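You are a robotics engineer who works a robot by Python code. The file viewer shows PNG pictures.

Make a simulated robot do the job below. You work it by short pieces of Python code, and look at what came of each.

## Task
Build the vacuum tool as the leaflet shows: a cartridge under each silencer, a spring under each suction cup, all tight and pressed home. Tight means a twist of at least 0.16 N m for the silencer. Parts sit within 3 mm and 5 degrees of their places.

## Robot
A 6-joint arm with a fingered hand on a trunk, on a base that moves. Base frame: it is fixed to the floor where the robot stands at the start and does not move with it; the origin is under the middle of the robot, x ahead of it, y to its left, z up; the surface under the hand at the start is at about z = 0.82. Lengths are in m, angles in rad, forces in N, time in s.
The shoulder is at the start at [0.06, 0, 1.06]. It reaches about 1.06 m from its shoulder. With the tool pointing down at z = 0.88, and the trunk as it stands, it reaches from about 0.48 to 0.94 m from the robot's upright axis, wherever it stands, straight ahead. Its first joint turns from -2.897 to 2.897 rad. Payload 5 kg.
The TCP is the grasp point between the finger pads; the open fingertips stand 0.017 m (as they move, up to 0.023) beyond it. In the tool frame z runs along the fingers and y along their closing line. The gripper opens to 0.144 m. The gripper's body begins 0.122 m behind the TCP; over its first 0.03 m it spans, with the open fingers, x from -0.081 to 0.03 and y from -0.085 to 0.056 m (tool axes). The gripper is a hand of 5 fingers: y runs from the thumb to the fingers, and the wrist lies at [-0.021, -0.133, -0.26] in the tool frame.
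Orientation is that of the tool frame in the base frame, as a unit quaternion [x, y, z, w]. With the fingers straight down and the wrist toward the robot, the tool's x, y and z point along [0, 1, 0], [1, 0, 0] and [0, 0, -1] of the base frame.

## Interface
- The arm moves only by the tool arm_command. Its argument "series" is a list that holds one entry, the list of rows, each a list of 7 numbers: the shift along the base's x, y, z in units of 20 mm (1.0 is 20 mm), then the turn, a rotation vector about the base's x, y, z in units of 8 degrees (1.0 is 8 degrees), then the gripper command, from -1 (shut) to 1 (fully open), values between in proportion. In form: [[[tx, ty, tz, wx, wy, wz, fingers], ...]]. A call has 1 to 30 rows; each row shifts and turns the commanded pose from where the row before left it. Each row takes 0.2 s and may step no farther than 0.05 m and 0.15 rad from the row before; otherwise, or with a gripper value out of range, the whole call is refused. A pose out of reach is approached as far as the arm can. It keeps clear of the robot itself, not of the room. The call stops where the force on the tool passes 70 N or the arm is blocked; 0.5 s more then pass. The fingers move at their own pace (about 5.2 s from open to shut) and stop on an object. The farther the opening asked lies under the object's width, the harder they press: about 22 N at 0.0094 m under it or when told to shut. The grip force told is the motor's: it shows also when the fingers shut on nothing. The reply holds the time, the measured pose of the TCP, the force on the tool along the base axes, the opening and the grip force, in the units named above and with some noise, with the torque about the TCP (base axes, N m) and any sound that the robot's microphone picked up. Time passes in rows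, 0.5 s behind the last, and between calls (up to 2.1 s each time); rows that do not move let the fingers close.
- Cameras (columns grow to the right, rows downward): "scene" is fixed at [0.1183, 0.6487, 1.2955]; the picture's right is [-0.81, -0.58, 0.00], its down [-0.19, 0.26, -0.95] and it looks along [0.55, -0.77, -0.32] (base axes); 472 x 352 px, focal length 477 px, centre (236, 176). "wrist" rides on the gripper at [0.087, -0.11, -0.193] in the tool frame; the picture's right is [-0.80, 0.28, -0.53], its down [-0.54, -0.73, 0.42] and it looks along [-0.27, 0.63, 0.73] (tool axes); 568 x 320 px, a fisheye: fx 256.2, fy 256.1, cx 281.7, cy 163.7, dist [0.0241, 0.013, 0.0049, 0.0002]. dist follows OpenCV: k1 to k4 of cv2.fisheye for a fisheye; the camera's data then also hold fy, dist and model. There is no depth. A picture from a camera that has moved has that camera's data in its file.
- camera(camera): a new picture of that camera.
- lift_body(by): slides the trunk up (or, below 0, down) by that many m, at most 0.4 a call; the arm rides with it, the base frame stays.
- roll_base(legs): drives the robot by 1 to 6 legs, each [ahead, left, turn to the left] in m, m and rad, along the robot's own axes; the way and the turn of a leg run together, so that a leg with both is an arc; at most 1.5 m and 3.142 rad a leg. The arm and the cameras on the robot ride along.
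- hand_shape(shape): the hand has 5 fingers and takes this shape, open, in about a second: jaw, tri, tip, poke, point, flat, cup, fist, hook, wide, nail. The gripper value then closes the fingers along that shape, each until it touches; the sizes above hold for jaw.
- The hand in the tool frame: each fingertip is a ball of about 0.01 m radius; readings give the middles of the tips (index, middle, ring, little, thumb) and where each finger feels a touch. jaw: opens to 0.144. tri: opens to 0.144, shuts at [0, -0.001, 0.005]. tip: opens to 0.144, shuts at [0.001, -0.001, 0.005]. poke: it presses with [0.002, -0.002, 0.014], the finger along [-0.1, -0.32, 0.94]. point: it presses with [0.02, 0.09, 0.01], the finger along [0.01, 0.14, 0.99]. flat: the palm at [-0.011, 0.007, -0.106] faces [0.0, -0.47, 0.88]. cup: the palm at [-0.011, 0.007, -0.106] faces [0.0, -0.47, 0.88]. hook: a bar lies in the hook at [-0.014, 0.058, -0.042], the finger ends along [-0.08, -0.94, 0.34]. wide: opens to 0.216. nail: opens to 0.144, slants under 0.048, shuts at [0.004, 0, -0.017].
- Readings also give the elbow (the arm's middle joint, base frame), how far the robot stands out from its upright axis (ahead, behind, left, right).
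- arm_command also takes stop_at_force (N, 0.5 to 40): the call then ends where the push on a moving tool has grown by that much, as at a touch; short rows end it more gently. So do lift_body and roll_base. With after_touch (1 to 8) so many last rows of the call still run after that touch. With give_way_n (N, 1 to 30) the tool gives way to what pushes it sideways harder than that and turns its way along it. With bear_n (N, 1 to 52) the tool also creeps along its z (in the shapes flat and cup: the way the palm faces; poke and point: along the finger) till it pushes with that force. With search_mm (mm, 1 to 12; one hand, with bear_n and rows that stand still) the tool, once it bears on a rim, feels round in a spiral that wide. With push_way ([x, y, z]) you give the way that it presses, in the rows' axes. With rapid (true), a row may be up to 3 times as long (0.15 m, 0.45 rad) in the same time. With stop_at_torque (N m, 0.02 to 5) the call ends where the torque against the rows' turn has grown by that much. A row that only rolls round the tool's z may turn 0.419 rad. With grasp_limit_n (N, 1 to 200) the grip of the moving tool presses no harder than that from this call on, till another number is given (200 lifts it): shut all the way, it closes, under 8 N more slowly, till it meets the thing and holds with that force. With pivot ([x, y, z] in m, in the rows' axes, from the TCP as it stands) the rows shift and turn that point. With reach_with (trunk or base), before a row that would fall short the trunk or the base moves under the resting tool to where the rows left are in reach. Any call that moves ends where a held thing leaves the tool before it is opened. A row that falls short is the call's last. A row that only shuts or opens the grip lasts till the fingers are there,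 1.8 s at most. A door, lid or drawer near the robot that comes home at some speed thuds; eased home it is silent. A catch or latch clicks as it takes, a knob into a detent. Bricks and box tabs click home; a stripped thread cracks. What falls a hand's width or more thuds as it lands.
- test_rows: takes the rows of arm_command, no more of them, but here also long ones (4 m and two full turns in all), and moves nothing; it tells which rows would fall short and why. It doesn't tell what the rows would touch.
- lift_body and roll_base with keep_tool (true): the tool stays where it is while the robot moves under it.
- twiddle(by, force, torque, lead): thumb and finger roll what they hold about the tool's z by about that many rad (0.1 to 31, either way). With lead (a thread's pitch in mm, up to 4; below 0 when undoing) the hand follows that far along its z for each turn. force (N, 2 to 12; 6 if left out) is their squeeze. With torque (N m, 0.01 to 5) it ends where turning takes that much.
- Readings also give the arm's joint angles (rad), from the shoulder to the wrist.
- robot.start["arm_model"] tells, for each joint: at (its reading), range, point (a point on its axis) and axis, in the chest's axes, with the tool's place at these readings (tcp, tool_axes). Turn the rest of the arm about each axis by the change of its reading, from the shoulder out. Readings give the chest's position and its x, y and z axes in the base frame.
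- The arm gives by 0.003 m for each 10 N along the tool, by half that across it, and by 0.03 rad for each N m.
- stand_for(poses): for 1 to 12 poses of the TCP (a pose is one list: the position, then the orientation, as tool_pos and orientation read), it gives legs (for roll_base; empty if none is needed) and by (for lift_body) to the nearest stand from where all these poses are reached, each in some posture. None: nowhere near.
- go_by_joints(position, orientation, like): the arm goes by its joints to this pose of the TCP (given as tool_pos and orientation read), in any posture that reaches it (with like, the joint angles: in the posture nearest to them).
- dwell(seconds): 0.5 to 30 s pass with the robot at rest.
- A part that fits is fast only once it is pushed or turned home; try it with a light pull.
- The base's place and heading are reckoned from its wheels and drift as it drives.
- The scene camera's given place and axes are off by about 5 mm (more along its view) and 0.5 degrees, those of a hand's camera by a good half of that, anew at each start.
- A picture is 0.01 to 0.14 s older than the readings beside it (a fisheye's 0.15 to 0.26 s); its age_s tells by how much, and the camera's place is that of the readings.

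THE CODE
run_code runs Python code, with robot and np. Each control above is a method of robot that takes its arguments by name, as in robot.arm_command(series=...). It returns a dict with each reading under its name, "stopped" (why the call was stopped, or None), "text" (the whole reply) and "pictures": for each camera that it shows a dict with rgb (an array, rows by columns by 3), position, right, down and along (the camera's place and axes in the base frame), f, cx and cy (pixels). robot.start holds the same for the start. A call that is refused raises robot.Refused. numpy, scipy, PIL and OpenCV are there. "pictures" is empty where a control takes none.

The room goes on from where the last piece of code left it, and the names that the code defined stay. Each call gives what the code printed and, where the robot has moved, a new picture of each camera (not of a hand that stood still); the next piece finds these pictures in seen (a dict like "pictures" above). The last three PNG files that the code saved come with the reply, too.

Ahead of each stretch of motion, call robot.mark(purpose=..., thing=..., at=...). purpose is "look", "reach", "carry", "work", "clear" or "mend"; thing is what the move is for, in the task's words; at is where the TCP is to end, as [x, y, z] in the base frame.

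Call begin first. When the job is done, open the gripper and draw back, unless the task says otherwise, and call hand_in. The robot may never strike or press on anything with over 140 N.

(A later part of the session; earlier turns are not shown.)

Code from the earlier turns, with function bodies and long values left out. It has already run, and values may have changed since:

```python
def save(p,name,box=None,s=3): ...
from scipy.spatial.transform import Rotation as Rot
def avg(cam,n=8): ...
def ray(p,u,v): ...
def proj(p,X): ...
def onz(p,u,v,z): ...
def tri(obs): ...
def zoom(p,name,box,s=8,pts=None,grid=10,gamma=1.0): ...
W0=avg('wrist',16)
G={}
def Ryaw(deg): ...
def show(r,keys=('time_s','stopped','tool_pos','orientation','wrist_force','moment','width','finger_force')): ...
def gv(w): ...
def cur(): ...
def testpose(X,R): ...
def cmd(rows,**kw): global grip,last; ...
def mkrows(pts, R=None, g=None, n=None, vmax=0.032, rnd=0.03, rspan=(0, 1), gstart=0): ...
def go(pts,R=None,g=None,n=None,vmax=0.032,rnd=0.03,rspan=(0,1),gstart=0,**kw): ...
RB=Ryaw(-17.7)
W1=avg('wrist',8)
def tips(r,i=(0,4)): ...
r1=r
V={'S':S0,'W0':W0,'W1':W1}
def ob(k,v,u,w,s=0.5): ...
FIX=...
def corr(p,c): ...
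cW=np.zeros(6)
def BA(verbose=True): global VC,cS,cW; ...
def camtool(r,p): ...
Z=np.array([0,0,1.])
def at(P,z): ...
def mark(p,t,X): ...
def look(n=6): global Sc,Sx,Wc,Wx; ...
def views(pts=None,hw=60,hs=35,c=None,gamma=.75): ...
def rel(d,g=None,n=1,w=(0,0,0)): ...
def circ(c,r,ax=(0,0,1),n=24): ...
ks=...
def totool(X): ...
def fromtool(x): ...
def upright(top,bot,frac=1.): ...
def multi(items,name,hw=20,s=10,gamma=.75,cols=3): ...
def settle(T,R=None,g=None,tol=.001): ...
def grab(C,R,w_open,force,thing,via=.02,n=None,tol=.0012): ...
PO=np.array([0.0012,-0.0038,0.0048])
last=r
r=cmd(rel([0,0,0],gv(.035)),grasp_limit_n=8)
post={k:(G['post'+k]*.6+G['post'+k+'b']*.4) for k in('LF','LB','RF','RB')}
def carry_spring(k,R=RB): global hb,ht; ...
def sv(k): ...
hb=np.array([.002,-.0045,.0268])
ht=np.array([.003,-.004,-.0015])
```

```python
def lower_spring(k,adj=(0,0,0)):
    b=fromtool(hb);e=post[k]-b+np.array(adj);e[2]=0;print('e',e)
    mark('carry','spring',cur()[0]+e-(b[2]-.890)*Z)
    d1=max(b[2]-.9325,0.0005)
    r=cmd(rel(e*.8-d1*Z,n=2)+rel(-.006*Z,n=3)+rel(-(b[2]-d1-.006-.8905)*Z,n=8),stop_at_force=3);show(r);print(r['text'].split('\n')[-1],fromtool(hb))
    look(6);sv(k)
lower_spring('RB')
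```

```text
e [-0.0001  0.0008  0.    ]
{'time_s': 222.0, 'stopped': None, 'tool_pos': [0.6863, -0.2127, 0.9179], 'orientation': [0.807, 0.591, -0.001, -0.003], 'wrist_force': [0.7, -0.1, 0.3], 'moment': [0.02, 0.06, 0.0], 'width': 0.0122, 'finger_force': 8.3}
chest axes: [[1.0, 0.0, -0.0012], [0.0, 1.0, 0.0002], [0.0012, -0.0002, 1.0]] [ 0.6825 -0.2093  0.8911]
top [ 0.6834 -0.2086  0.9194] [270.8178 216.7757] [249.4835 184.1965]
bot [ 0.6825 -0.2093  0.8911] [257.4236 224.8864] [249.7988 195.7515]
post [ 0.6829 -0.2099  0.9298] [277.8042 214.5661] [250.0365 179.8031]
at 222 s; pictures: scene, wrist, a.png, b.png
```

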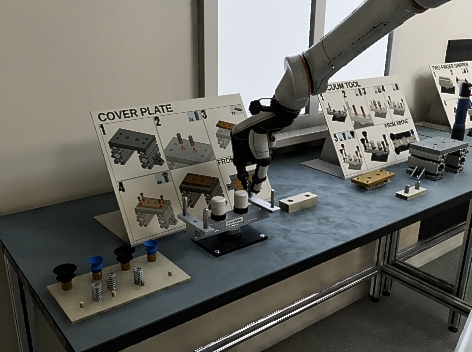

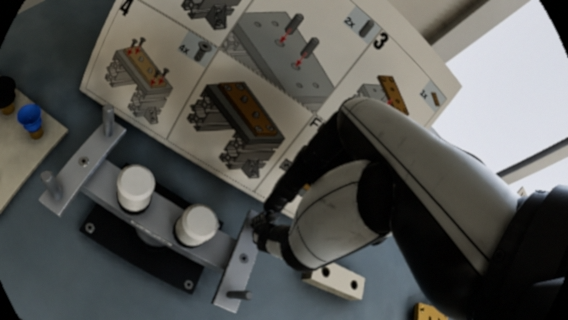

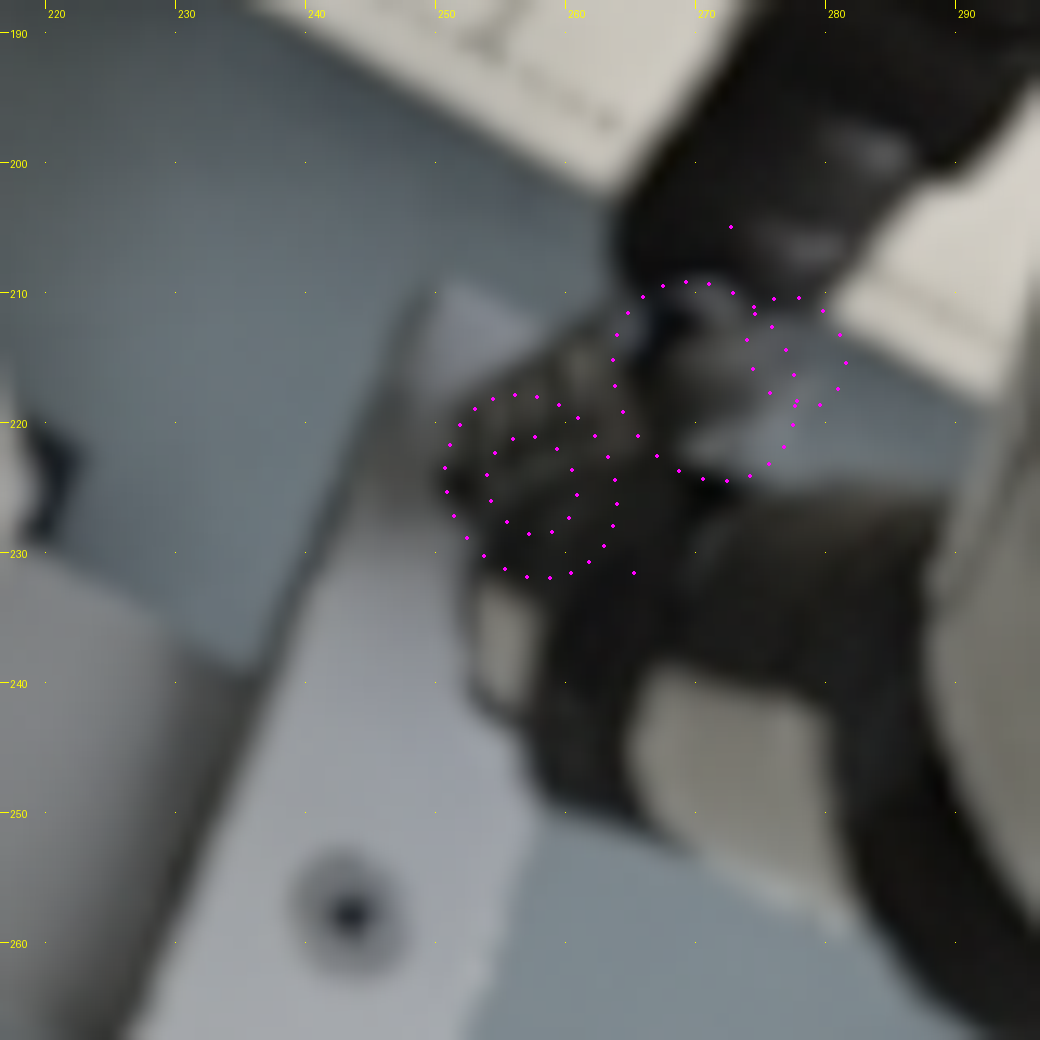

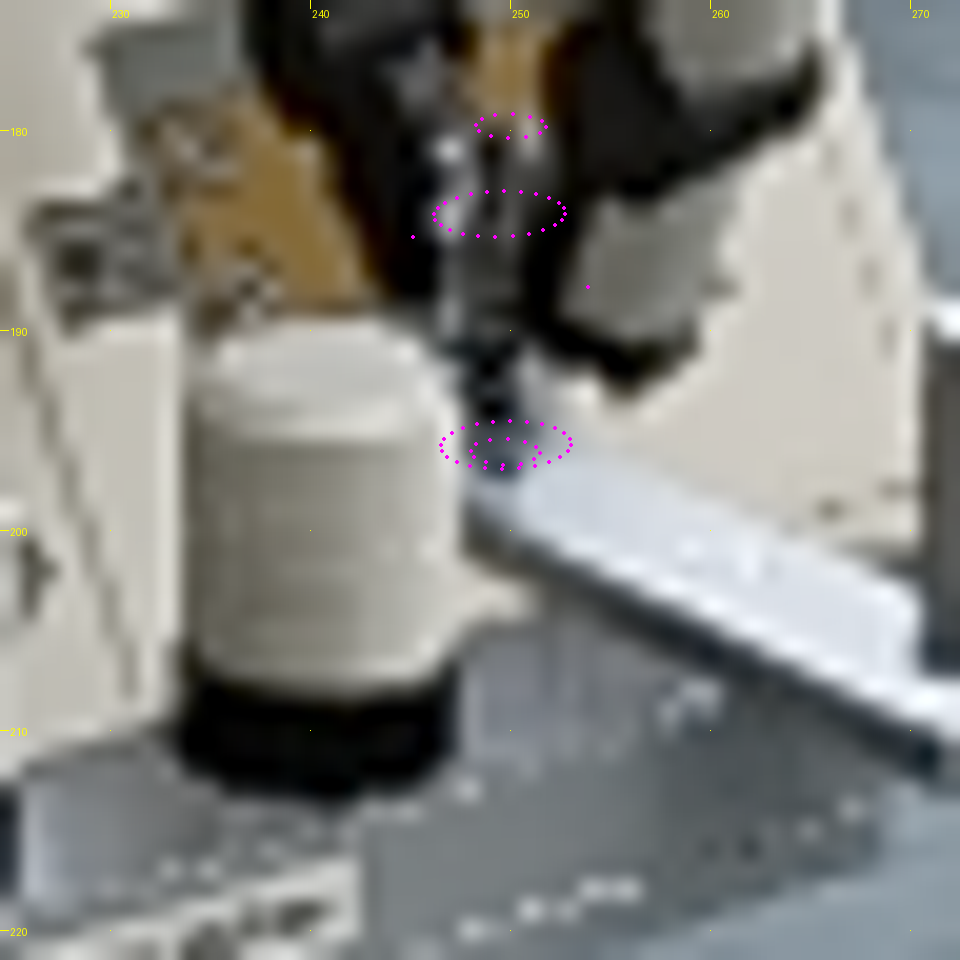

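```python
CT=[camtool(robot.start,W0),camtool(r1,W1),camtool(last,Wx)]
def leave_to(thing,nxt,C,R,w=.035,zc=.962,zh=.886):
    p,_=cur();mark('clear',thing,at(p,zc));cmd(rel([0,0,0],gv(w)))
    T=at(C-R.apply(PO),zh)
    rows=mkrows([at(p,zc+.012),at(T,zc),T],R,gv(w),rnd=.04,rspan=(.15,.8))
    t=robot.test_rows(series=[[[float(x) for x in q] for q in rows]])['text']
    if not t.startswith('every'): print(t);return
    mark('reach',nxt,at(T,.854));r=cmd(rows);show(r);print(r['fingertips'],r['joint angles'])
    look();CT.append(camtool(last,Wx))
R3=Ryaw(15)
leave_to('spring','spring',G['s3'],R3)
views(np.vstack([circ(G[k],.0075) for k in('s2','s3')]+[circ(at(G[k],.828),.0075) for k in('s2','s3')]),hw=50,hs=35,c=G['s3'])
zoom(Wc,'c.png',(100,40,460,320),4,proj(Wc,np.array([G[k] for k in ks+['bdFL']])),gamma=.7)
zoom(Sc,'b.png',(170,160,290,250),9)
```

```text
{'time_s': 228.5, 'stopped': None, 'tool_pos': [0.7008, 0.131, 0.8856], 'orientation': [0.61, 0.792, -0.001, 0.001], 'wrist_force': [-0.2, -0.2, -0.2], 'moment': [-0.03, 0.0, -0.02], 'width': 0.0344, 'finger_force': 0.1}
[[0.0009, 0.0277, 0.0058], [-0.0125, -0.0048, -0.067], [-0.035, -0.0109, -0.0785], [-0.0512, -0.0108, -0.0876], [0.0, -0.0286, 0.0043]] [-0.147, 0.401, 0.0, 1.84, 0.18, 0.304, -0.414]
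at 229 s; pictures: scene, wrist, a.png, c.png, b.png
```

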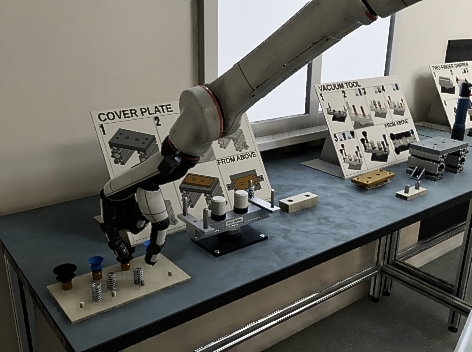

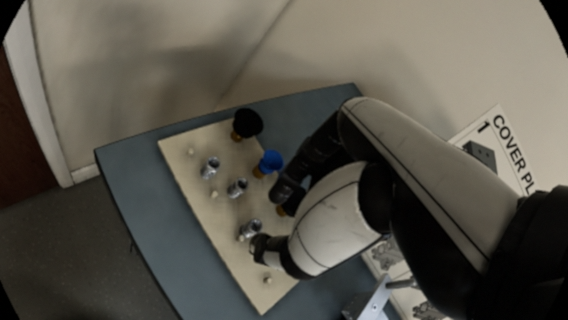

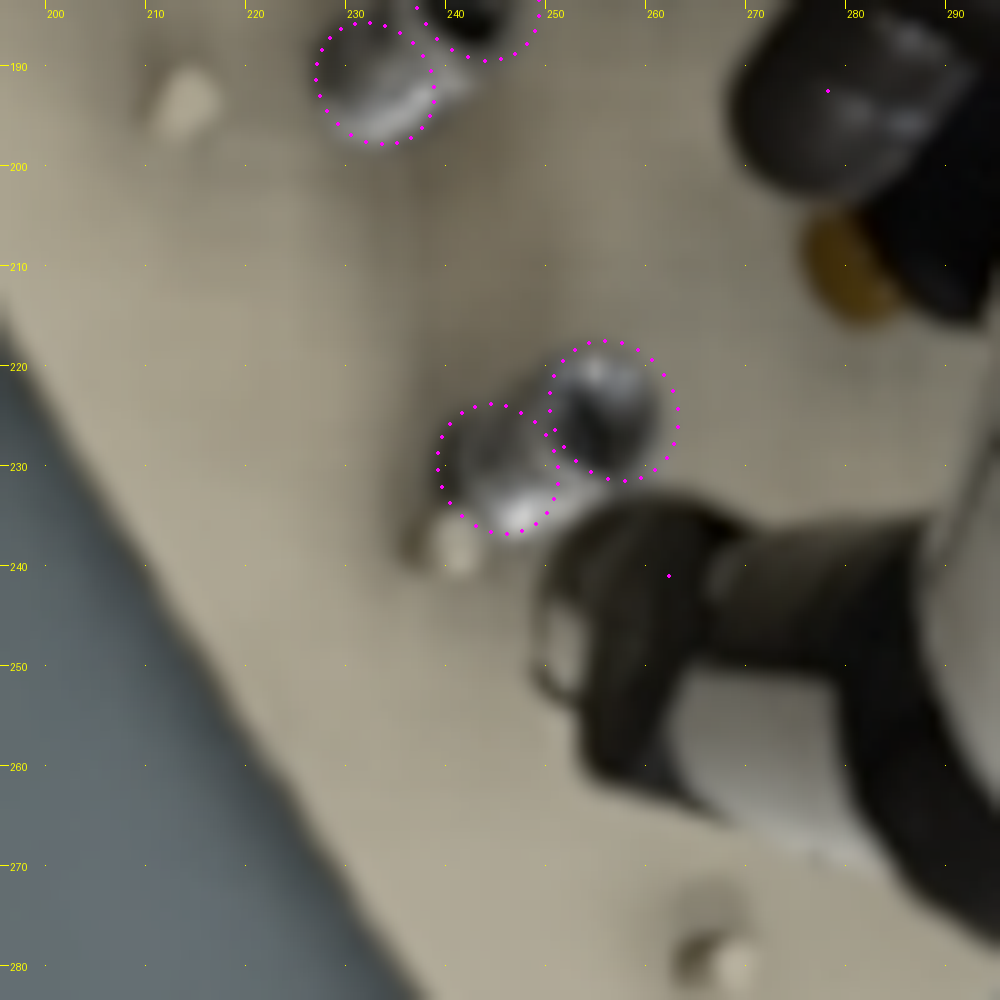

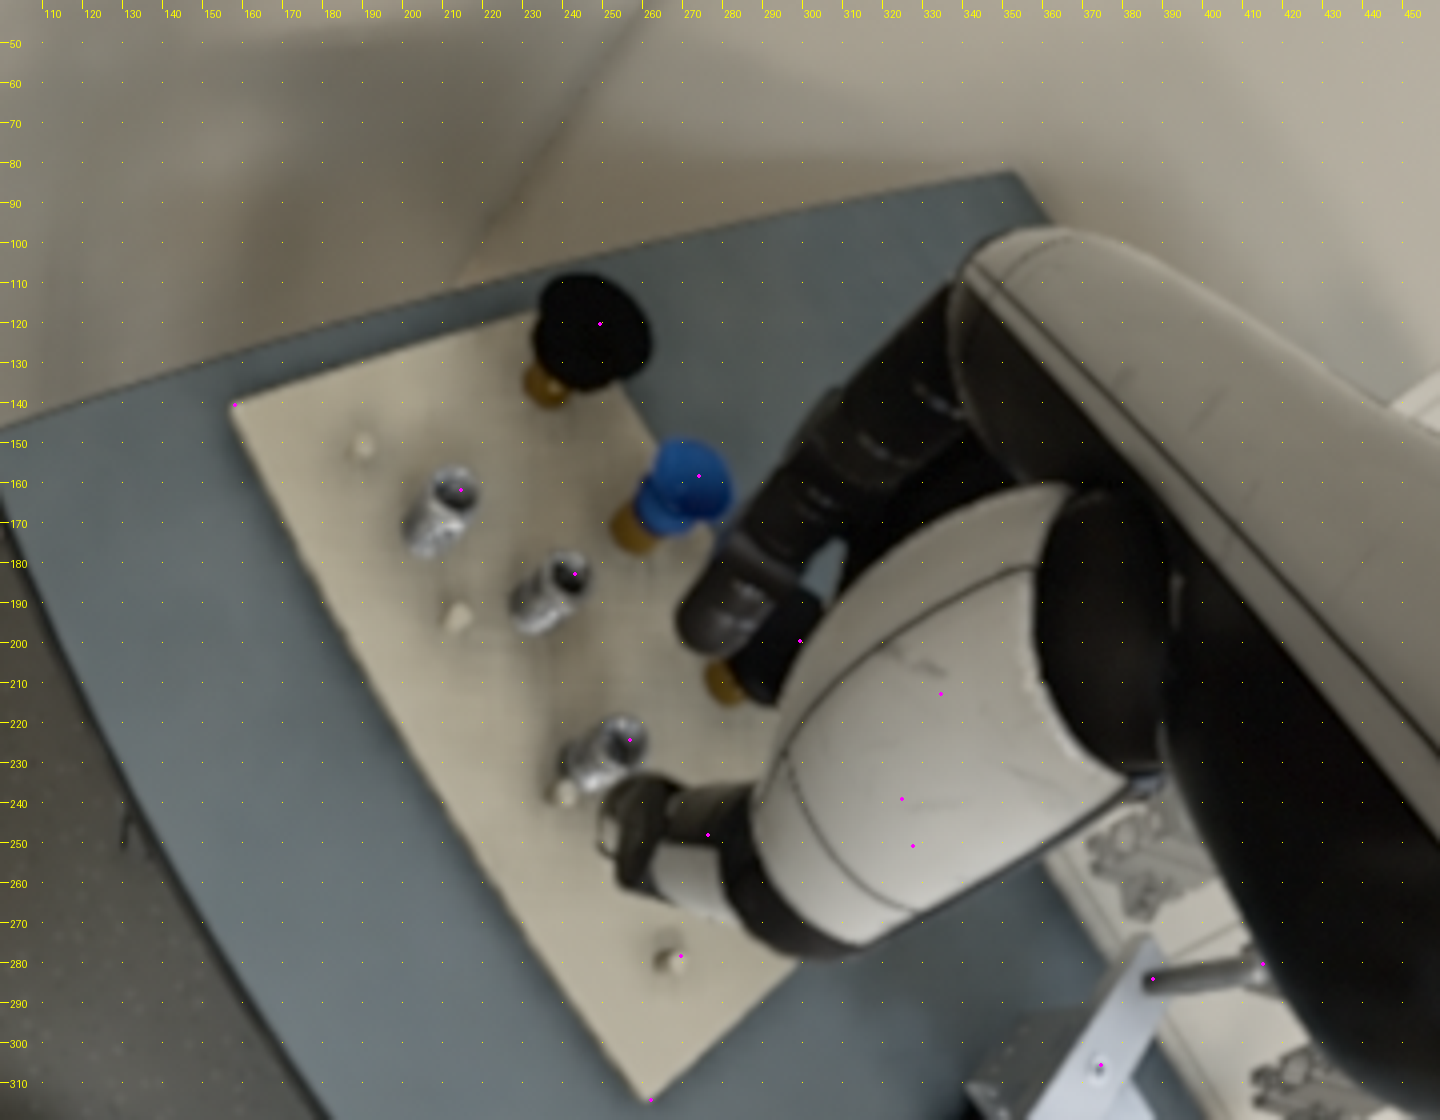

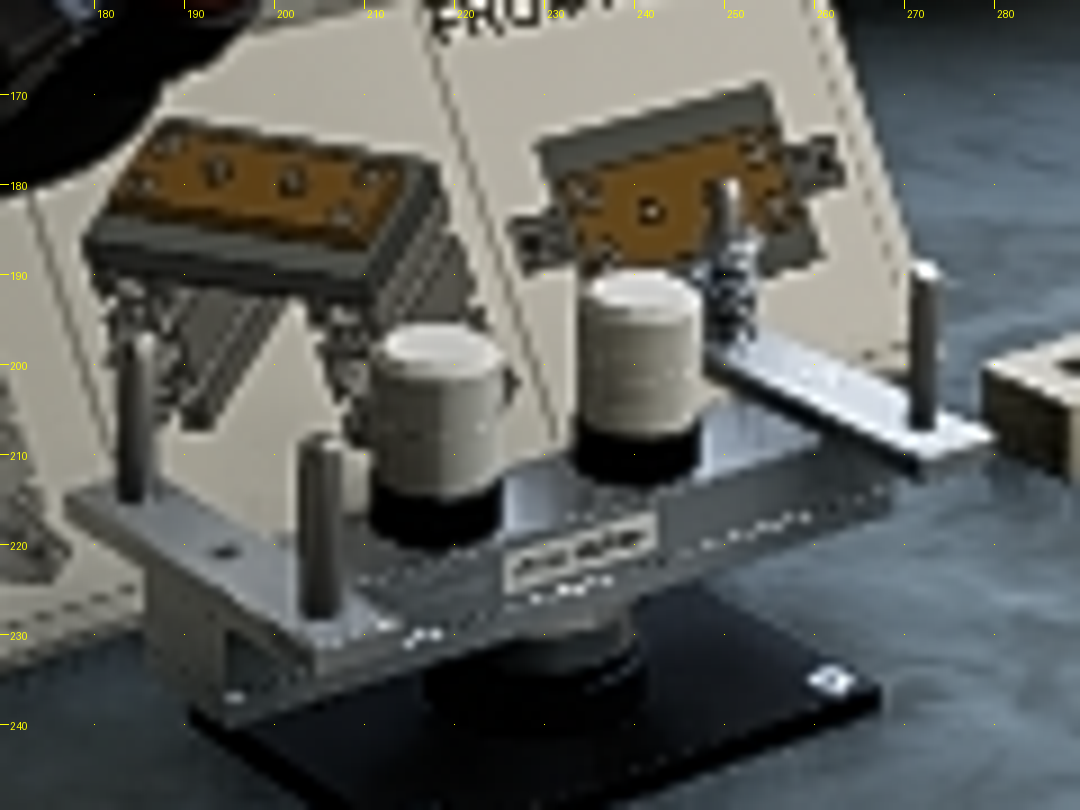

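```python
V['W11']=Wx
for k,(u,v) in {'s1':(213.3,161.7),'s2':(241.8,182.7),'s3':(255.6,224.3),'cupB1':(273,159.2),'bdFL':(156.3,139.8),'bdFR':(261,315.3),'holeL':(374.2,306.2)}.items(): ob(k,'W11',u,v,0.5)
print([c[0] for c in CT])
Tm=dict(W0);Tm['position']=np.mean([c[0] for c in CT],0);Tm['right'],Tm['down'],Tm['along']=np.mean([c[1] for c in CT],0)
V['T']=Tm
FIX=[('T',np.array(P),uv,s) for P,uv,s in [((.0012,-.0012,-.0015),(270.3,216.3),1.2),((.0007,-.0018,-.0062),(276.2,215.8),1.2),((.0003,-.0003,-.0085),(277.7,215.2),1.2),((-.0008,.0013,-.0075),(276.8,214.3),1.2),((.0005,.0001,-.006),(274,215.2),1.2)]]+[(a,b,c,d*2) for a,b,c,d in FIX]
cW_old=cW.copy();G_old=dict(G)
BA(['s1','s2','s3','cupK1','cupB1','cupK2','cupB2','postLF','postLB','postRF','postRB','postLFb','postLBb','postRFb','postRBb','portL','portR','bdFL','bdFR'])
def remap(x):
    a=corr(Tm,cW_old);b=corr(Tm,cW);M=lambda p:np.stack([p['right'],p['down'],p['along']],1)
    return M(b)@M(a).T@(x-a['position'])+b['position']
print(remap(PO),remap(hb),remap(ht),G['postRB']-G_old['postRB'])
```

```text
[array([ 0.0865, -0.1091, -0.1935]), array([ 0.0874, -0.1083, -0.193 ]), array([ 0.0872, -0.1095, -0.1923]), array([ 0.0873, -0.1117, -0.1935])]
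cost 48.27557335491836 240 cS [ 0.0016  0.0004  0.0024 -0.003   0.0042 -0.0052] cW [ 0.005  -0.0005 -0.008  -0.0017  0.0055  0.0008] sd [0.0008 0.0008 0.0021 0.0017 0.0017 0.0013]
portL [ 0.681  -0.0856  0.896 ] S(-0.2,-0.2) W0(-0.3,-0.1) W1(0.1,0.1) W3(0.1,-0.0)
portR [ 0.6635 -0.1431  0.8962] S(-0.0,-0.6) W0(0.1,-0.1) W1(0.2,-0.1) W2(-0.1,0.1) W7(-0.2,0.1)
postLF [ 0.6615 -0.0194  0.9319] S(-0.4,-0.2) W0(-0.5,0.4) W3(0.1,-0.0)
postLB [ 0.7334 -0.0417  0.932 ] S(-0.2,0.2) W0(0.0,-0.3) W1(-0.0,0.1) W3(0.2,0.0)
postRF [ 0.6104 -0.1871  0.9322] S(-0.0,0.0) W0(1.7,-0.6) W1(-0.1,0.2) W2(0.0,-0.1) W3(-0.3,-0.0) W4(0.0,0.3) W5(0.1,-0.1)
postRB [ 0.6831 -0.2096  0.9316] S(0.0,0.2) W0(0.3,-0.1) W1(-0.1,0.1) W2(0.0,-0.1)
postLFb [ 0.6627 -0.0195  0.8905] S(-0.2,0.0) W0(-0.1,-0.0) W3(0.1,0.1)
postLBb [ 0.7347 -0.0414  0.8921] S(0.5,-0.2) W0(-0.1,-0.2) W1(0.3,-0.2) W3(-0.5,0.3)
postRFb [ 0.6095 -0.1878  0.8918] S(0.4,0.2) W0(0.9,0.2) W1(-0.1,-0.6) W2(-0.1,0.3)
postRBb [ 0.6836 -0.21    0.8921] S(-0.1,0.1) W0(-0.2,-0.2) W1(0.3,0.2) W2(-0.2,-0.1)
cupK1 [0.7846 0.2177 0.8677] S(0.6,0.3) W0(-0.1,0.2) W3(0.0,-0.1) W10(-0.0,-0.1)
cupB1 [0.7692 0.1646 0.8684] S(0.3,-0.0) W0(-0.0,1.2) W3(0.0,0.3) W10(-0.0,0.1) W11(0.1,-0.5)
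cupK2 [0.7526 0.1114 0.8681] S(-0.1,0.4) W0(-0.1,0.1) W3(-0.1,0.1) W10(0.1,-0.1)
cupB2 [0.7362 0.0585 0.8693] S(-0.2,-0.2) W0(-0.1,0.4) W3(-0.0,-0.0)
bdFL [0.6977 0.2737 0.8296] S(-0.2,-0.2) W0(0.2,0.1) W10(-0.7,-0.0) W11(0.4,0.4)
bdFR [0.6324 0.0595 0.8292] S(0.8,-0.0) W0(-0.2,0.0) W3(-0.0,-0.0) W11(0.1,-0.3)
s1 [0.7149 0.2087 0.8577] S(-0.1,0.2) W0(-0.4,-0.3) W3(-0.0,0.1) W10(0.0,-0.1) W11(0.1,0.1)
s2 [0.7217 0.1713 0.8578] S(-0.5,-0.1) W0(-0.2,-0.3) W3(-0.0,0.1) W10(-0.1,-0.1) W11(0.1,0.2)
s3 [0.6963 0.1318 0.8581] S(-0.4,0.0) W0(-0.8,-0.3) W3(0.1,-0.1) W10(-0.1,0.0) W11(0.1,0.1)
fix T [1.3 0.1]
fix T [-1.8  0.1]
fix T [-1.2 -1.1]
fix T [ 0.6 -0.8]
fix T [ 1.1 -0.8]
fix W1 [-1.4  2.2]
fix W1 [-0.4  0.9]
fix S [0.4 0.4]
fix S [-0.2  0.7]
[ 0.0014 -0.0035  0.0024] [ 0.0022 -0.0042  0.0244] [ 0.0032 -0.0037 -0.0039] [0.0004 0.0001 0.0022]
at 229 s; pictures: none, as the robot has not moved
```

```python
def Mof(p):
    M=np.stack([p['right'],p['down'],p['along']],1);U,_,Vt=np.linalg.svd(M);return U@Vt
Tm=dict(W0);Tm['position']=np.mean([c[0] for c in CT[:3]],0);Tm['right'],Tm['down'],Tm['along']=np.mean([c[1] for c in CT],0);V['T']=Tm
def campose(p=None):
    if p is None: p=robot.camera(camera='wrist')['pictures']['wrist']
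    R=Mof(p)@Mof(Tm).T;return p['position']-R@Tm['position'],Rot.from_matrix(R)
for i in range(3):
    p,R=campose();print(p,R.as_quat())
print(last['tool_pos'],last['orientation'])
known={'W1':[0.6448,-0.3314,0.9305],'W2':[0.6535,-0.3427,0.8662],'W3':[0.6804,-0.0876,0.945],'W4':[0.6827,-0.0867,0.9054],'W5':[0.6833,-0.086,0.9345],'W6':[0.631,-0.3981,0.8661],'W7':[0.6665,-0.1445,0.9445],'W8':[0.6637,-0.1421,0.9507],'W9':[0.7496,-0.4977,0.9054],'W10':[0.6928,0.099,0.8862],'W11':[0.7008,0.131,0.8856]}
for k,x in known.items(): print(k,campose(V[k])[0]-x,campose(V[k])[1].as_quat())
```

```text
[0.6985 0.1309 0.8863] [0.6105 0.792  0.0006 0.0011]
[0.6985 0.1309 0.8863] [0.6105 0.792  0.0006 0.0011]
[0.6985 0.1309 0.8863] [0.6105 0.792  0.0006 0.0011]
[0.7008, 0.131, 0.8856] [0.61, 0.792, -0.001, 0.001]
W1 [ 0.0004 -0.0003  0.0001] [ 0.8071  0.5904 -0.0026 -0.0017]
W2 [-0.0018 -0.0001 -0.0019] [ 0.8075  0.5898  0.0017 -0.0001]
W3 [-0.0011  0.0005 -0.001 ] [ 0.8073  0.5901 -0.0022 -0.0027]
W4 [-0.0001 -0.0007 -0.0012] [0.8075 0.5895 0.0187 0.0098]
W5 [-0.0015 -0.0017 -0.0018] [0.8076 0.5893 0.0196 0.0097]
W6 [-0.0009  0.0004 -0.001 ] [ 0.8076  0.5897 -0.0003 -0.003 ]
W7 [-0.0027  0.0001  0.0012] [0.8081 0.5887 0.009  0.0137]
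W8 [-0.0012  0.0006 -0.0012] [0.8083 0.5885 0.0113 0.0145]
W9 [-0.0013 -0.0001 -0.0007] [ 0.8431  0.5378 -0.0006 -0.0021]
W10 [ 0.0001 -0.0027 -0.0003] [ 0.777   0.6295 -0.0014  0.0009]
W11 [-0.0023 -0.0001  0.0007] [0.6105 0.792  0.0006 0.0011]
at 229 s; pictures: none, as the robot has not moved
```

```python
d=np.mean([campose(V[k])[1].inv().apply(campose(V[k])[0]-x) for k,x in known.items()],0);print(d)
Tm['position']=Tm['position']+d*11/13;print(Tm['position'])
def cur(): return campose()
def tips(r,i=(0,4)):
    p,R=cur();return R.apply(np.array(r['fingertips'])[list(i)])+p
BA(['s1','s2','s3','cupK1','cupB1','cupK2','cupB2','postLF','postLB','postRF','postRB','postLFb','postLBb','postRFb','postRBb','portL','portR','bdFL','bdFR'])
Tc=corr(Tm,cW)
for P,uv in [((.0012,-.0012,-.0015),(270.3,216.3)),((.0007,-.0018,-.0062),(276.2,215.8)),((.0003,-.0003,-.0085),(277.7,215.2)),((-.0008,.0013,-.0075),(276.8,214.3)),((.0005,.0001,-.006),(274,215.2))]:
    print(P,onz(Tc,*uv,P[2]))
for v in V: 
    if v!='S': print(v,(VC[v]['position']-corr(V[v],cW)['position'])*1000)
```

```text
[-0.0006 -0.001   0.0006]
[ 0.0865 -0.1098 -0.1924]
cost 49.32709045319852 240 cS [ 0.0013  0.0002  0.0021 -0.0029  0.0041 -0.0052] cW [ 0.005  -0.0009 -0.0081 -0.0016  0.0056  0.0007] sd [0.0008 0.0008 0.0021 0.0017 0.0017 0.0013]
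portL [ 0.6813 -0.0854  0.8962] S(-0.2,-0.2) W0(-0.3,-0.1) W1(0.1,0.1) W3(0.1,-0.0)
portR [ 0.6638 -0.1429  0.8964] S(-0.0,-0.6) W0(0.1,-0.1) W1(0.2,-0.1) W2(-0.1,0.1) W7(-0.3,0.1)
postLF [ 0.6618 -0.0192  0.9321] S(-0.4,-0.2) W0(-0.4,0.4) W3(0.1,-0.0)
postLB [ 0.7337 -0.0415  0.9322] S(-0.2,0.2) W0(0.0,-0.3) W1(-0.0,0.1) W3(0.2,0.0)
postRF [ 0.6107 -0.1869  0.9324] S(-0.0,0.0) W0(1.7,-0.6) W1(-0.1,0.2) W2(0.0,-0.1) W3(-0.3,-0.0) W4(0.0,0.3) W5(0.0,-0.0)
postRB [ 0.6834 -0.2094  0.9318] S(0.0,0.2) W0(0.3,-0.1) W1(-0.1,0.1) W2(0.0,-0.1)
postLFb [ 0.663  -0.0193  0.8907] S(-0.2,0.0) W0(-0.1,-0.0) W3(0.1,0.1)
postLBb [ 0.735  -0.0412  0.8923] S(0.5,-0.2) W0(-0.1,-0.2) W1(0.3,-0.2) W3(-0.5,0.3)
postRFb [ 0.6098 -0.1876  0.892 ] S(0.4,0.2) W0(0.9,0.2) W1(-0.1,-0.6) W2(-0.1,0.3)
postRBb [ 0.6839 -0.2098  0.8923] S(-0.1,0.1) W0(-0.2,-0.2) W1(0.3,0.2) W2(-0.2,-0.1)
cupK1 [0.785  0.218  0.8679] S(0.5,0.3) W0(-0.1,0.2) W3(0.0,-0.1) W10(-0.0,-0.1)
cupB1 [0.7695 0.1649 0.8685] S(0.3,-0.0) W0(-0.0,1.2) W3(0.0,0.3) W10(-0.0,0.1) W11(0.1,-0.5)
cupK2 [0.7529 0.1116 0.8683] S(-0.1,0.4) W0(-0.1,0.1) W3(-0.1,0.1) W10(0.1,-0.1)
cupB2 [0.7365 0.0587 0.8695] S(-0.2,-0.2) W0(-0.1,0.4) W3(-0.0,-0.0)
bdFL [0.698  0.2739 0.8298] S(-0.2,-0.2) W0(0.2,0.0) W10(-0.7,-0.0) W11(0.4,0.4)
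bdFR [0.6327 0.0597 0.8293] S(0.8,-0.0) W0(-0.2,0.0) W3(-0.0,0.0) W11(0.1,-0.3)
s1 [0.7152 0.209  0.8578] S(-0.1,0.2) W0(-0.4,-0.3) W3(-0.1,0.1) W10(-0.0,-0.1) W11(0.1,0.1)
s2 [0.722  0.1716 0.8579] S(-0.5,-0.0) W0(-0.2,-0.3) W3(-0.0,0.1) W10(-0.1,-0.1) W11(0.1,0.2)
s3 [0.6967 0.132  0.8582] S(-0.4,0.0) W0(-0.8,-0.3) W3(0.1,-0.1) W10(-0.1,0.0) W11(0.1,0.1)
fix T [1.3 0. ]
fix T [-1.8 -0. ]
fix T [-1.2 -1.2]
fix T [ 0.6 -0.9]
fix T [ 1.  -0.9]
fix W1 [-1.4  2.6]
fix W1 [-0.4  1.3]
fix S [0.5 0.5]
fix S [-0.1  0.8]
(0.0012, -0.0012, -0.0015) [ 0.0023 -0.0024 -0.0015]
(0.0007, -0.0018, -0.0062) [-0.0012 -0.0013 -0.0062]
(0.0003, -0.0003, -0.0085) [-0.0014 -0.0012 -0.0085]
(-0.0008, 0.0013, -0.0075) [-0.0007 -0.0003 -0.0075]
(0.0005, 0.0001, -0.006) [ 0.001  -0.0018 -0.006 ]
W0 [-0.001  -0.0862  0.0629]
W1 [ 0.4349 -0.1212 -0.0252]
W2 [-0.1676  0.2198  0.0869]
W3 [-0.2267 -0.0835 -0.2564]
W4 [-0.1765 -0.0013 -0.019 ]
W5 [ 0.0787 -0.0421  0.0682]
W6 [-0.0916 -0.0248 -0.024 ]
W7 [-0.0477  0.12   -0.074 ]
W8 [-0.2273 -0.0399 -0.0098]
W9 [0.0844 0.0311 0.0313]
W10 [-0.054   0.4981  0.0577]
W11 [ 0.4336 -0.5353  0.1167]
T [ 0.1589  0.2994 -0.1137]
at 229 s; pictures: none, as the robot has not moved
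```

```python
PO=remap(PO);hb=remap(hb);ht=remap(ht);print(PO,hb,ht)
PO=np.array([0.0010,-0.0033,0.0026])
post={k:(G['post'+k]*.6+G['post'+k+'b']*.4) for k in('LF','LB','RF','RB')}
for k in post: post[k][2]=.932
ZB=.892;ZBD=.8297
def carry_spring(k,R=RB):
    p,_=cur()
    T=at(post[k],.940)-R.apply(hb)
    rows=mkrows([at(p,.982),at(T,.982),T],R,rnd=.05,rspan=(.15,.8))
    t=robot.test_rows(series=[[[float(x) for x in q] for q in rows]])['text']
    if not t.startswith('every'): print(t);return
    mark('carry','spring',T)
    r=cmd(rows);show(r);print(r['fingertips'][0],r['fingertips'][4],r.get('touch'),r['joint angles'])
    look(8);sv(k)
def sv(k):
    t,b=fromtool(ht),fromtool(hb)
    views(np.vstack([circ(t,.0075,t-b),circ(b,.0075,t-b),circ(post[k],.004,n=12),circ(at(post[k],ZB),.004,n=12)]),hw=40,hs=24,c=cur()[0]-.012*Z,gamma=.65)
    print('top',t,proj(Wc,t),proj(Sc,t));print('bot',b,proj(Wc,b),proj(Sc,b));print('post',post[k],proj(Wc,post[k]),proj(Sc,post[k]))
def lower_spring(k,adj=(0,0,0)):
    b=fromtool(hb);e=post[k]-b+np.array(adj);e[2]=0;print('e',e)
    mark('carry','spring',cur()[0]+e-(b[2]-ZB)*Z)
    d1=max(b[2]-.9347,0.0005)
    r=cmd(rel(e*.85-d1*Z,n=2)+rel(-.006*Z,n=3)+rel(-(b[2]-d1-.006-ZB-.0005)*Z,n=8),stop_at_force=3);show(r);print(r['text'].split('\n')[-1],fromtool(hb))
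    look(6);sv(k)
s=G['s3']*.4+onz(corr(Wx,cW),255.6,224.3,G['s3'][2])*.6;print(s)
ok=grab(at(s,.8515),R3,.035,8,'spring',via=.02,n=5,tol=.0008)
look();views(np.vstack([circ(s,.0075),circ(at(s,ZBD),.0075)]),hw=40,hs=25)
```

```text
[ 0.0017 -0.0032  0.0022] [ 0.0025 -0.0039  0.0242] [ 0.0035 -0.0034 -0.0041]
[0.6963 0.1326 0.8582]
{'time_s': 230.0, 'stopped': None, 'tool_pos': [0.7007, 0.1332, 0.8536], 'orientation': [0.607, 0.794, -0.001, 0.001], 'wrist_force': [0.5, 0.1, -0.8], 'moment': [0.0, -0.05, -0.01], 'width': 0.0344, 'finger_force': 0.1}
err [-0.0015 -0.0006  0.0008] tips [0.0009 0.0277 0.0058] [ 0.     -0.0286  0.0043]
{'time_s': 231.9, 'stopped': None, 'tool_pos': [0.7006, 0.1325, 0.8538], 'orientation': [0.607, 0.794, -0.001, 0.001], 'wrist_force': [-0.6, -0.1, 0.2], 'moment': [-0.03, 0.03, -0.02], 'width': 0.0115, 'finger_force': 8.3}
[0.0031, 0.0135, 0.0057] [-0.0001, -0.0193, 0.0042] [[0.0008, 0.0055, 0.0059], None, None, None, [-0.0007, -0.0091, 0.0036]] obj in tool [ 0.0005 -0.0038  0.0022]
at 232 s; pictures: scene, wrist, a.png, b.png
```

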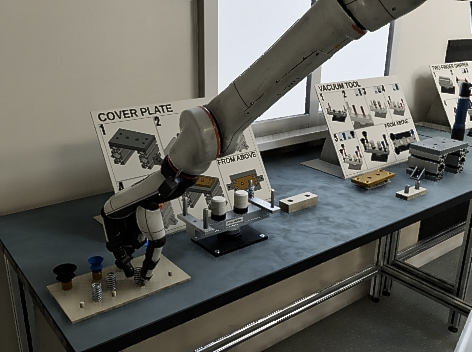

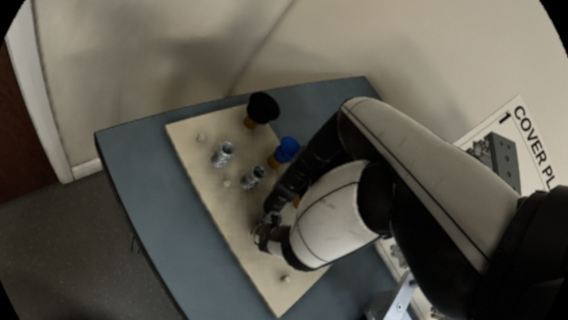

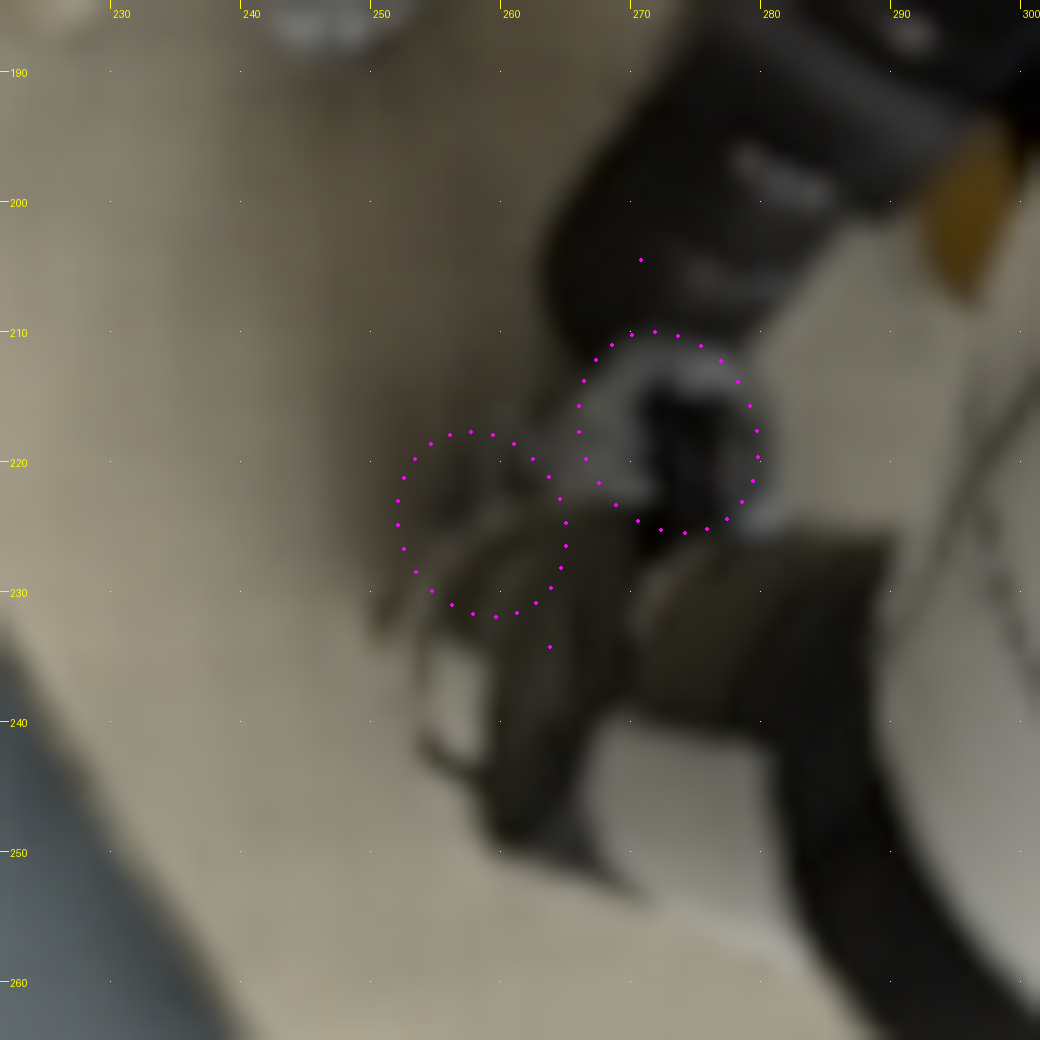

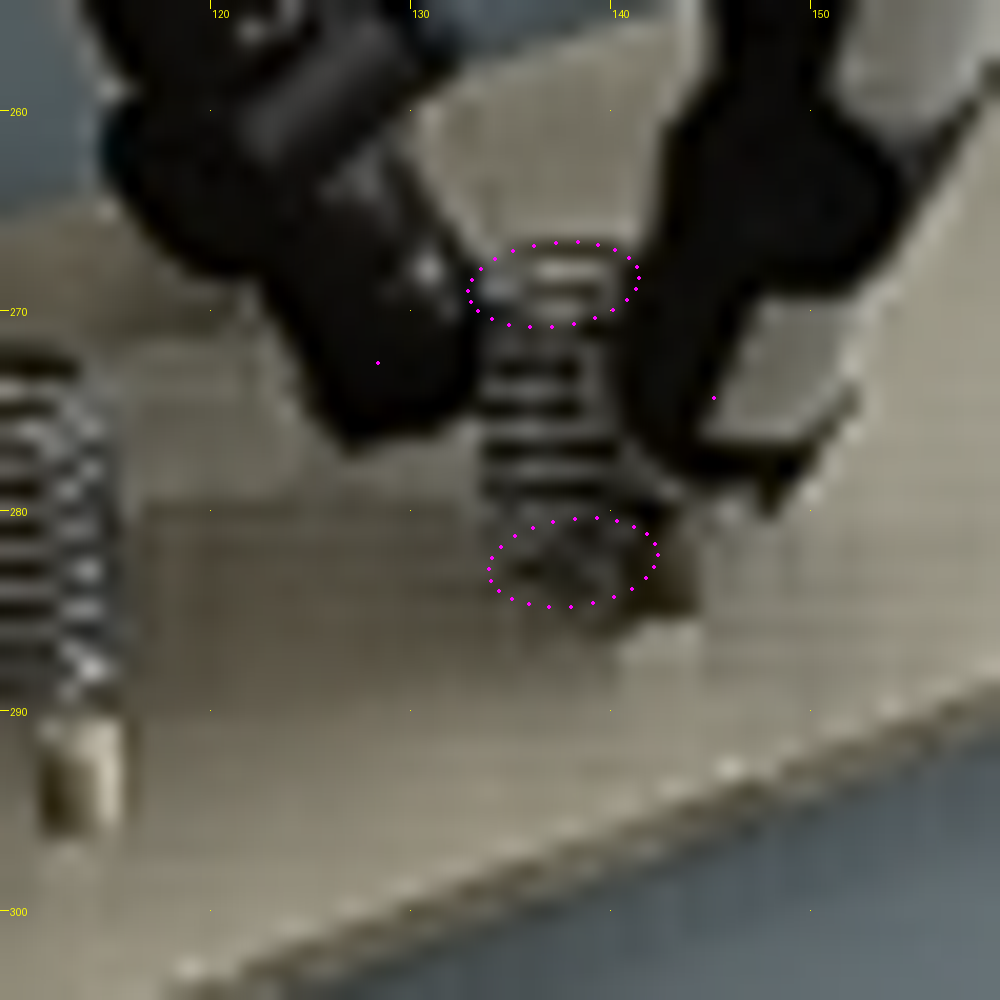

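```python
hb=totool(at(s,ZBD))+[-.0005,-.0003,0];ht=totool(s)+[-.001,-.0003,0];print(hb,ht)
RP=Ryaw(0)
carry_spring('RF',RP)
```

```text
[ 0.     -0.0041  0.024 ] [-0.0005 -0.0041 -0.0045]
{'time_s': 236.6, 'stopped': None, 'tool_pos': [0.6145, -0.1891, 0.9637], 'orientation': [0.708, 0.707, 0.0, -0.002], 'wrist_force': [0.3, 0.0, 0.0], 'moment': [0.04, 0.03, 0.0], 'width': 0.011, 'finger_force': 7.8}
[0.002, 0.0123, 0.0072] [-0.0021, -0.0186, 0.0038] [[-0.0002, 0.0061, 0.0056], None, None, None, [-0.002, -0.0084, 0.0037]] [0.464, 0.169, 0.0, 1.941, 0.429, 0.597, -1.051]
top [ 0.6089 -0.1895  0.9695] [273.7724 218.4987] [274.1754 172.7722]
bot [ 0.6088 -0.1889  0.941 ] [258.9802 225.2725] [273.6237 185.3961]
post [ 0.6104 -0.1872  0.932 ] [254.1577 225.2093] [272.4691 189.3785]
at 237 s; pictures: scene, wrist, a.png, b.png
```

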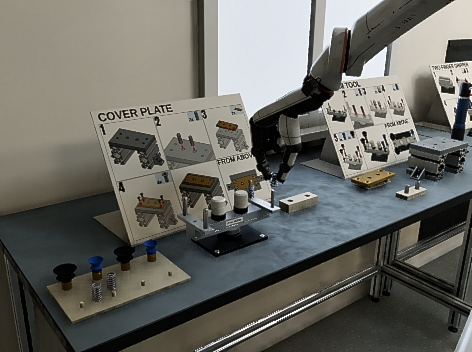

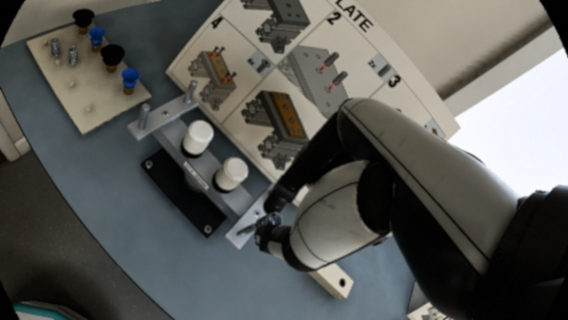

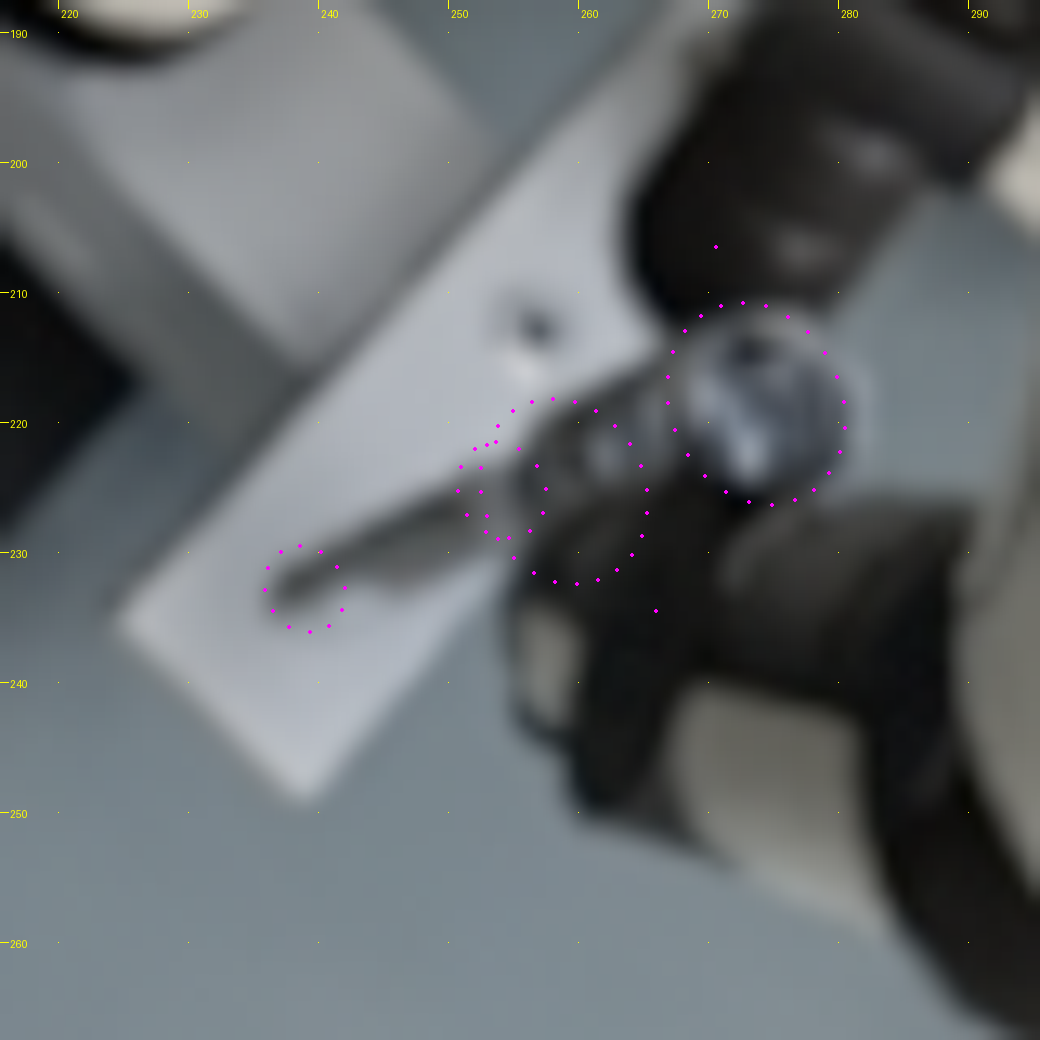

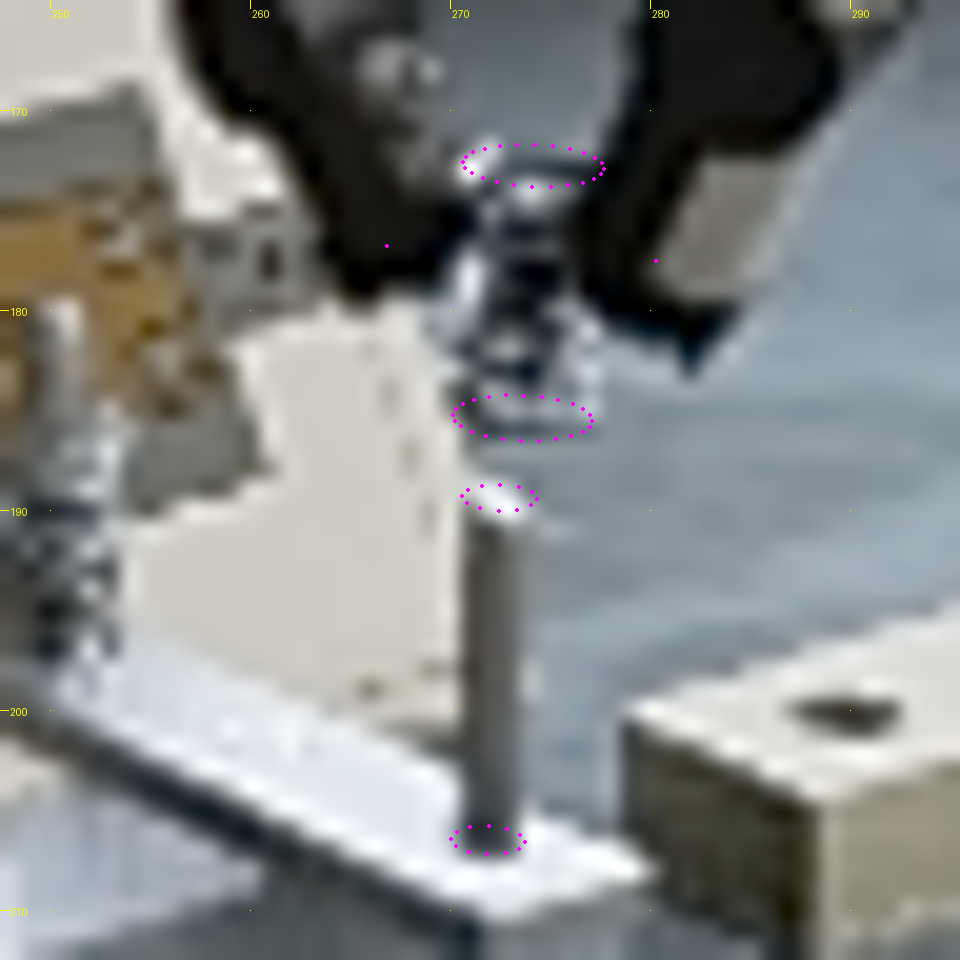

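```python
b,res=tri([(Wc,260.7,225.3),(Sc,273.8,184.9)]);print(b,res)
hb=totool(b)
def lower_spring(k,adj=(0,0,0)):
    b=fromtool(hb);e=post[k]-b+np.array(adj);e[2]=0;print('e',e)
    mark('carry','spring',cur()[0]+e-(b[2]-ZB)*Z)
    d1=max(b[2]-.9352,0.0005)
    cmd(rel(e*.9-d1*Z,n=2))
    b=fromtool(hb);e=post[k]-b+np.array(adj);e[2]=0;print('e',e,b)
    r=cmd(rel(e*.6-.001*Z)+rel(-.006*Z,n=3)+rel(-(b[2]-.007-ZB-.0005)*Z,n=8),stop_at_force=3);show(r);print(r['text'].split('\n')[-1],fromtool(hb))
    look(6);sv(k)
lower_spring('RF')
```

```text
[ 0.6094 -0.1904  0.9416] [array([-0. ,  0.1]), array([-0., -0.])]
e [0.0009 0.0033 0.    ]
e [-0.0012 -0.0007  0.    ] [ 0.6116 -0.1865  0.9341]
{'time_s': 240.1, 'stopped': None, 'tool_pos': [0.6137, -0.1873, 0.915], 'orientation': [0.707, 0.707, 0.0, -0.002], 'wrist_force': [0.4, -0.4, -1.0], 'moment': [0.02, -0.01, -0.01], 'width': 0.0113, 'finger_force': 8.0}
chest axes: [[1.0, 0.0, -0.0009], [0.0, 1.0, 0.0002], [0.0009, -0.0002, 1.0]] [ 0.6102 -0.188   0.8921]
top [ 0.6097 -0.1871  0.9201] [273.7724 218.4987] [272.5196 194.6144]
bot [ 0.6102 -0.188   0.8921] [260.6947 225.3671] [272.1479 206.3494]
post [ 0.6104 -0.1872  0.932 ] [280.9047 214.5953] [272.4691 189.3785]
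at 240 s; pictures: scene, wrist, a.png, b.png
```

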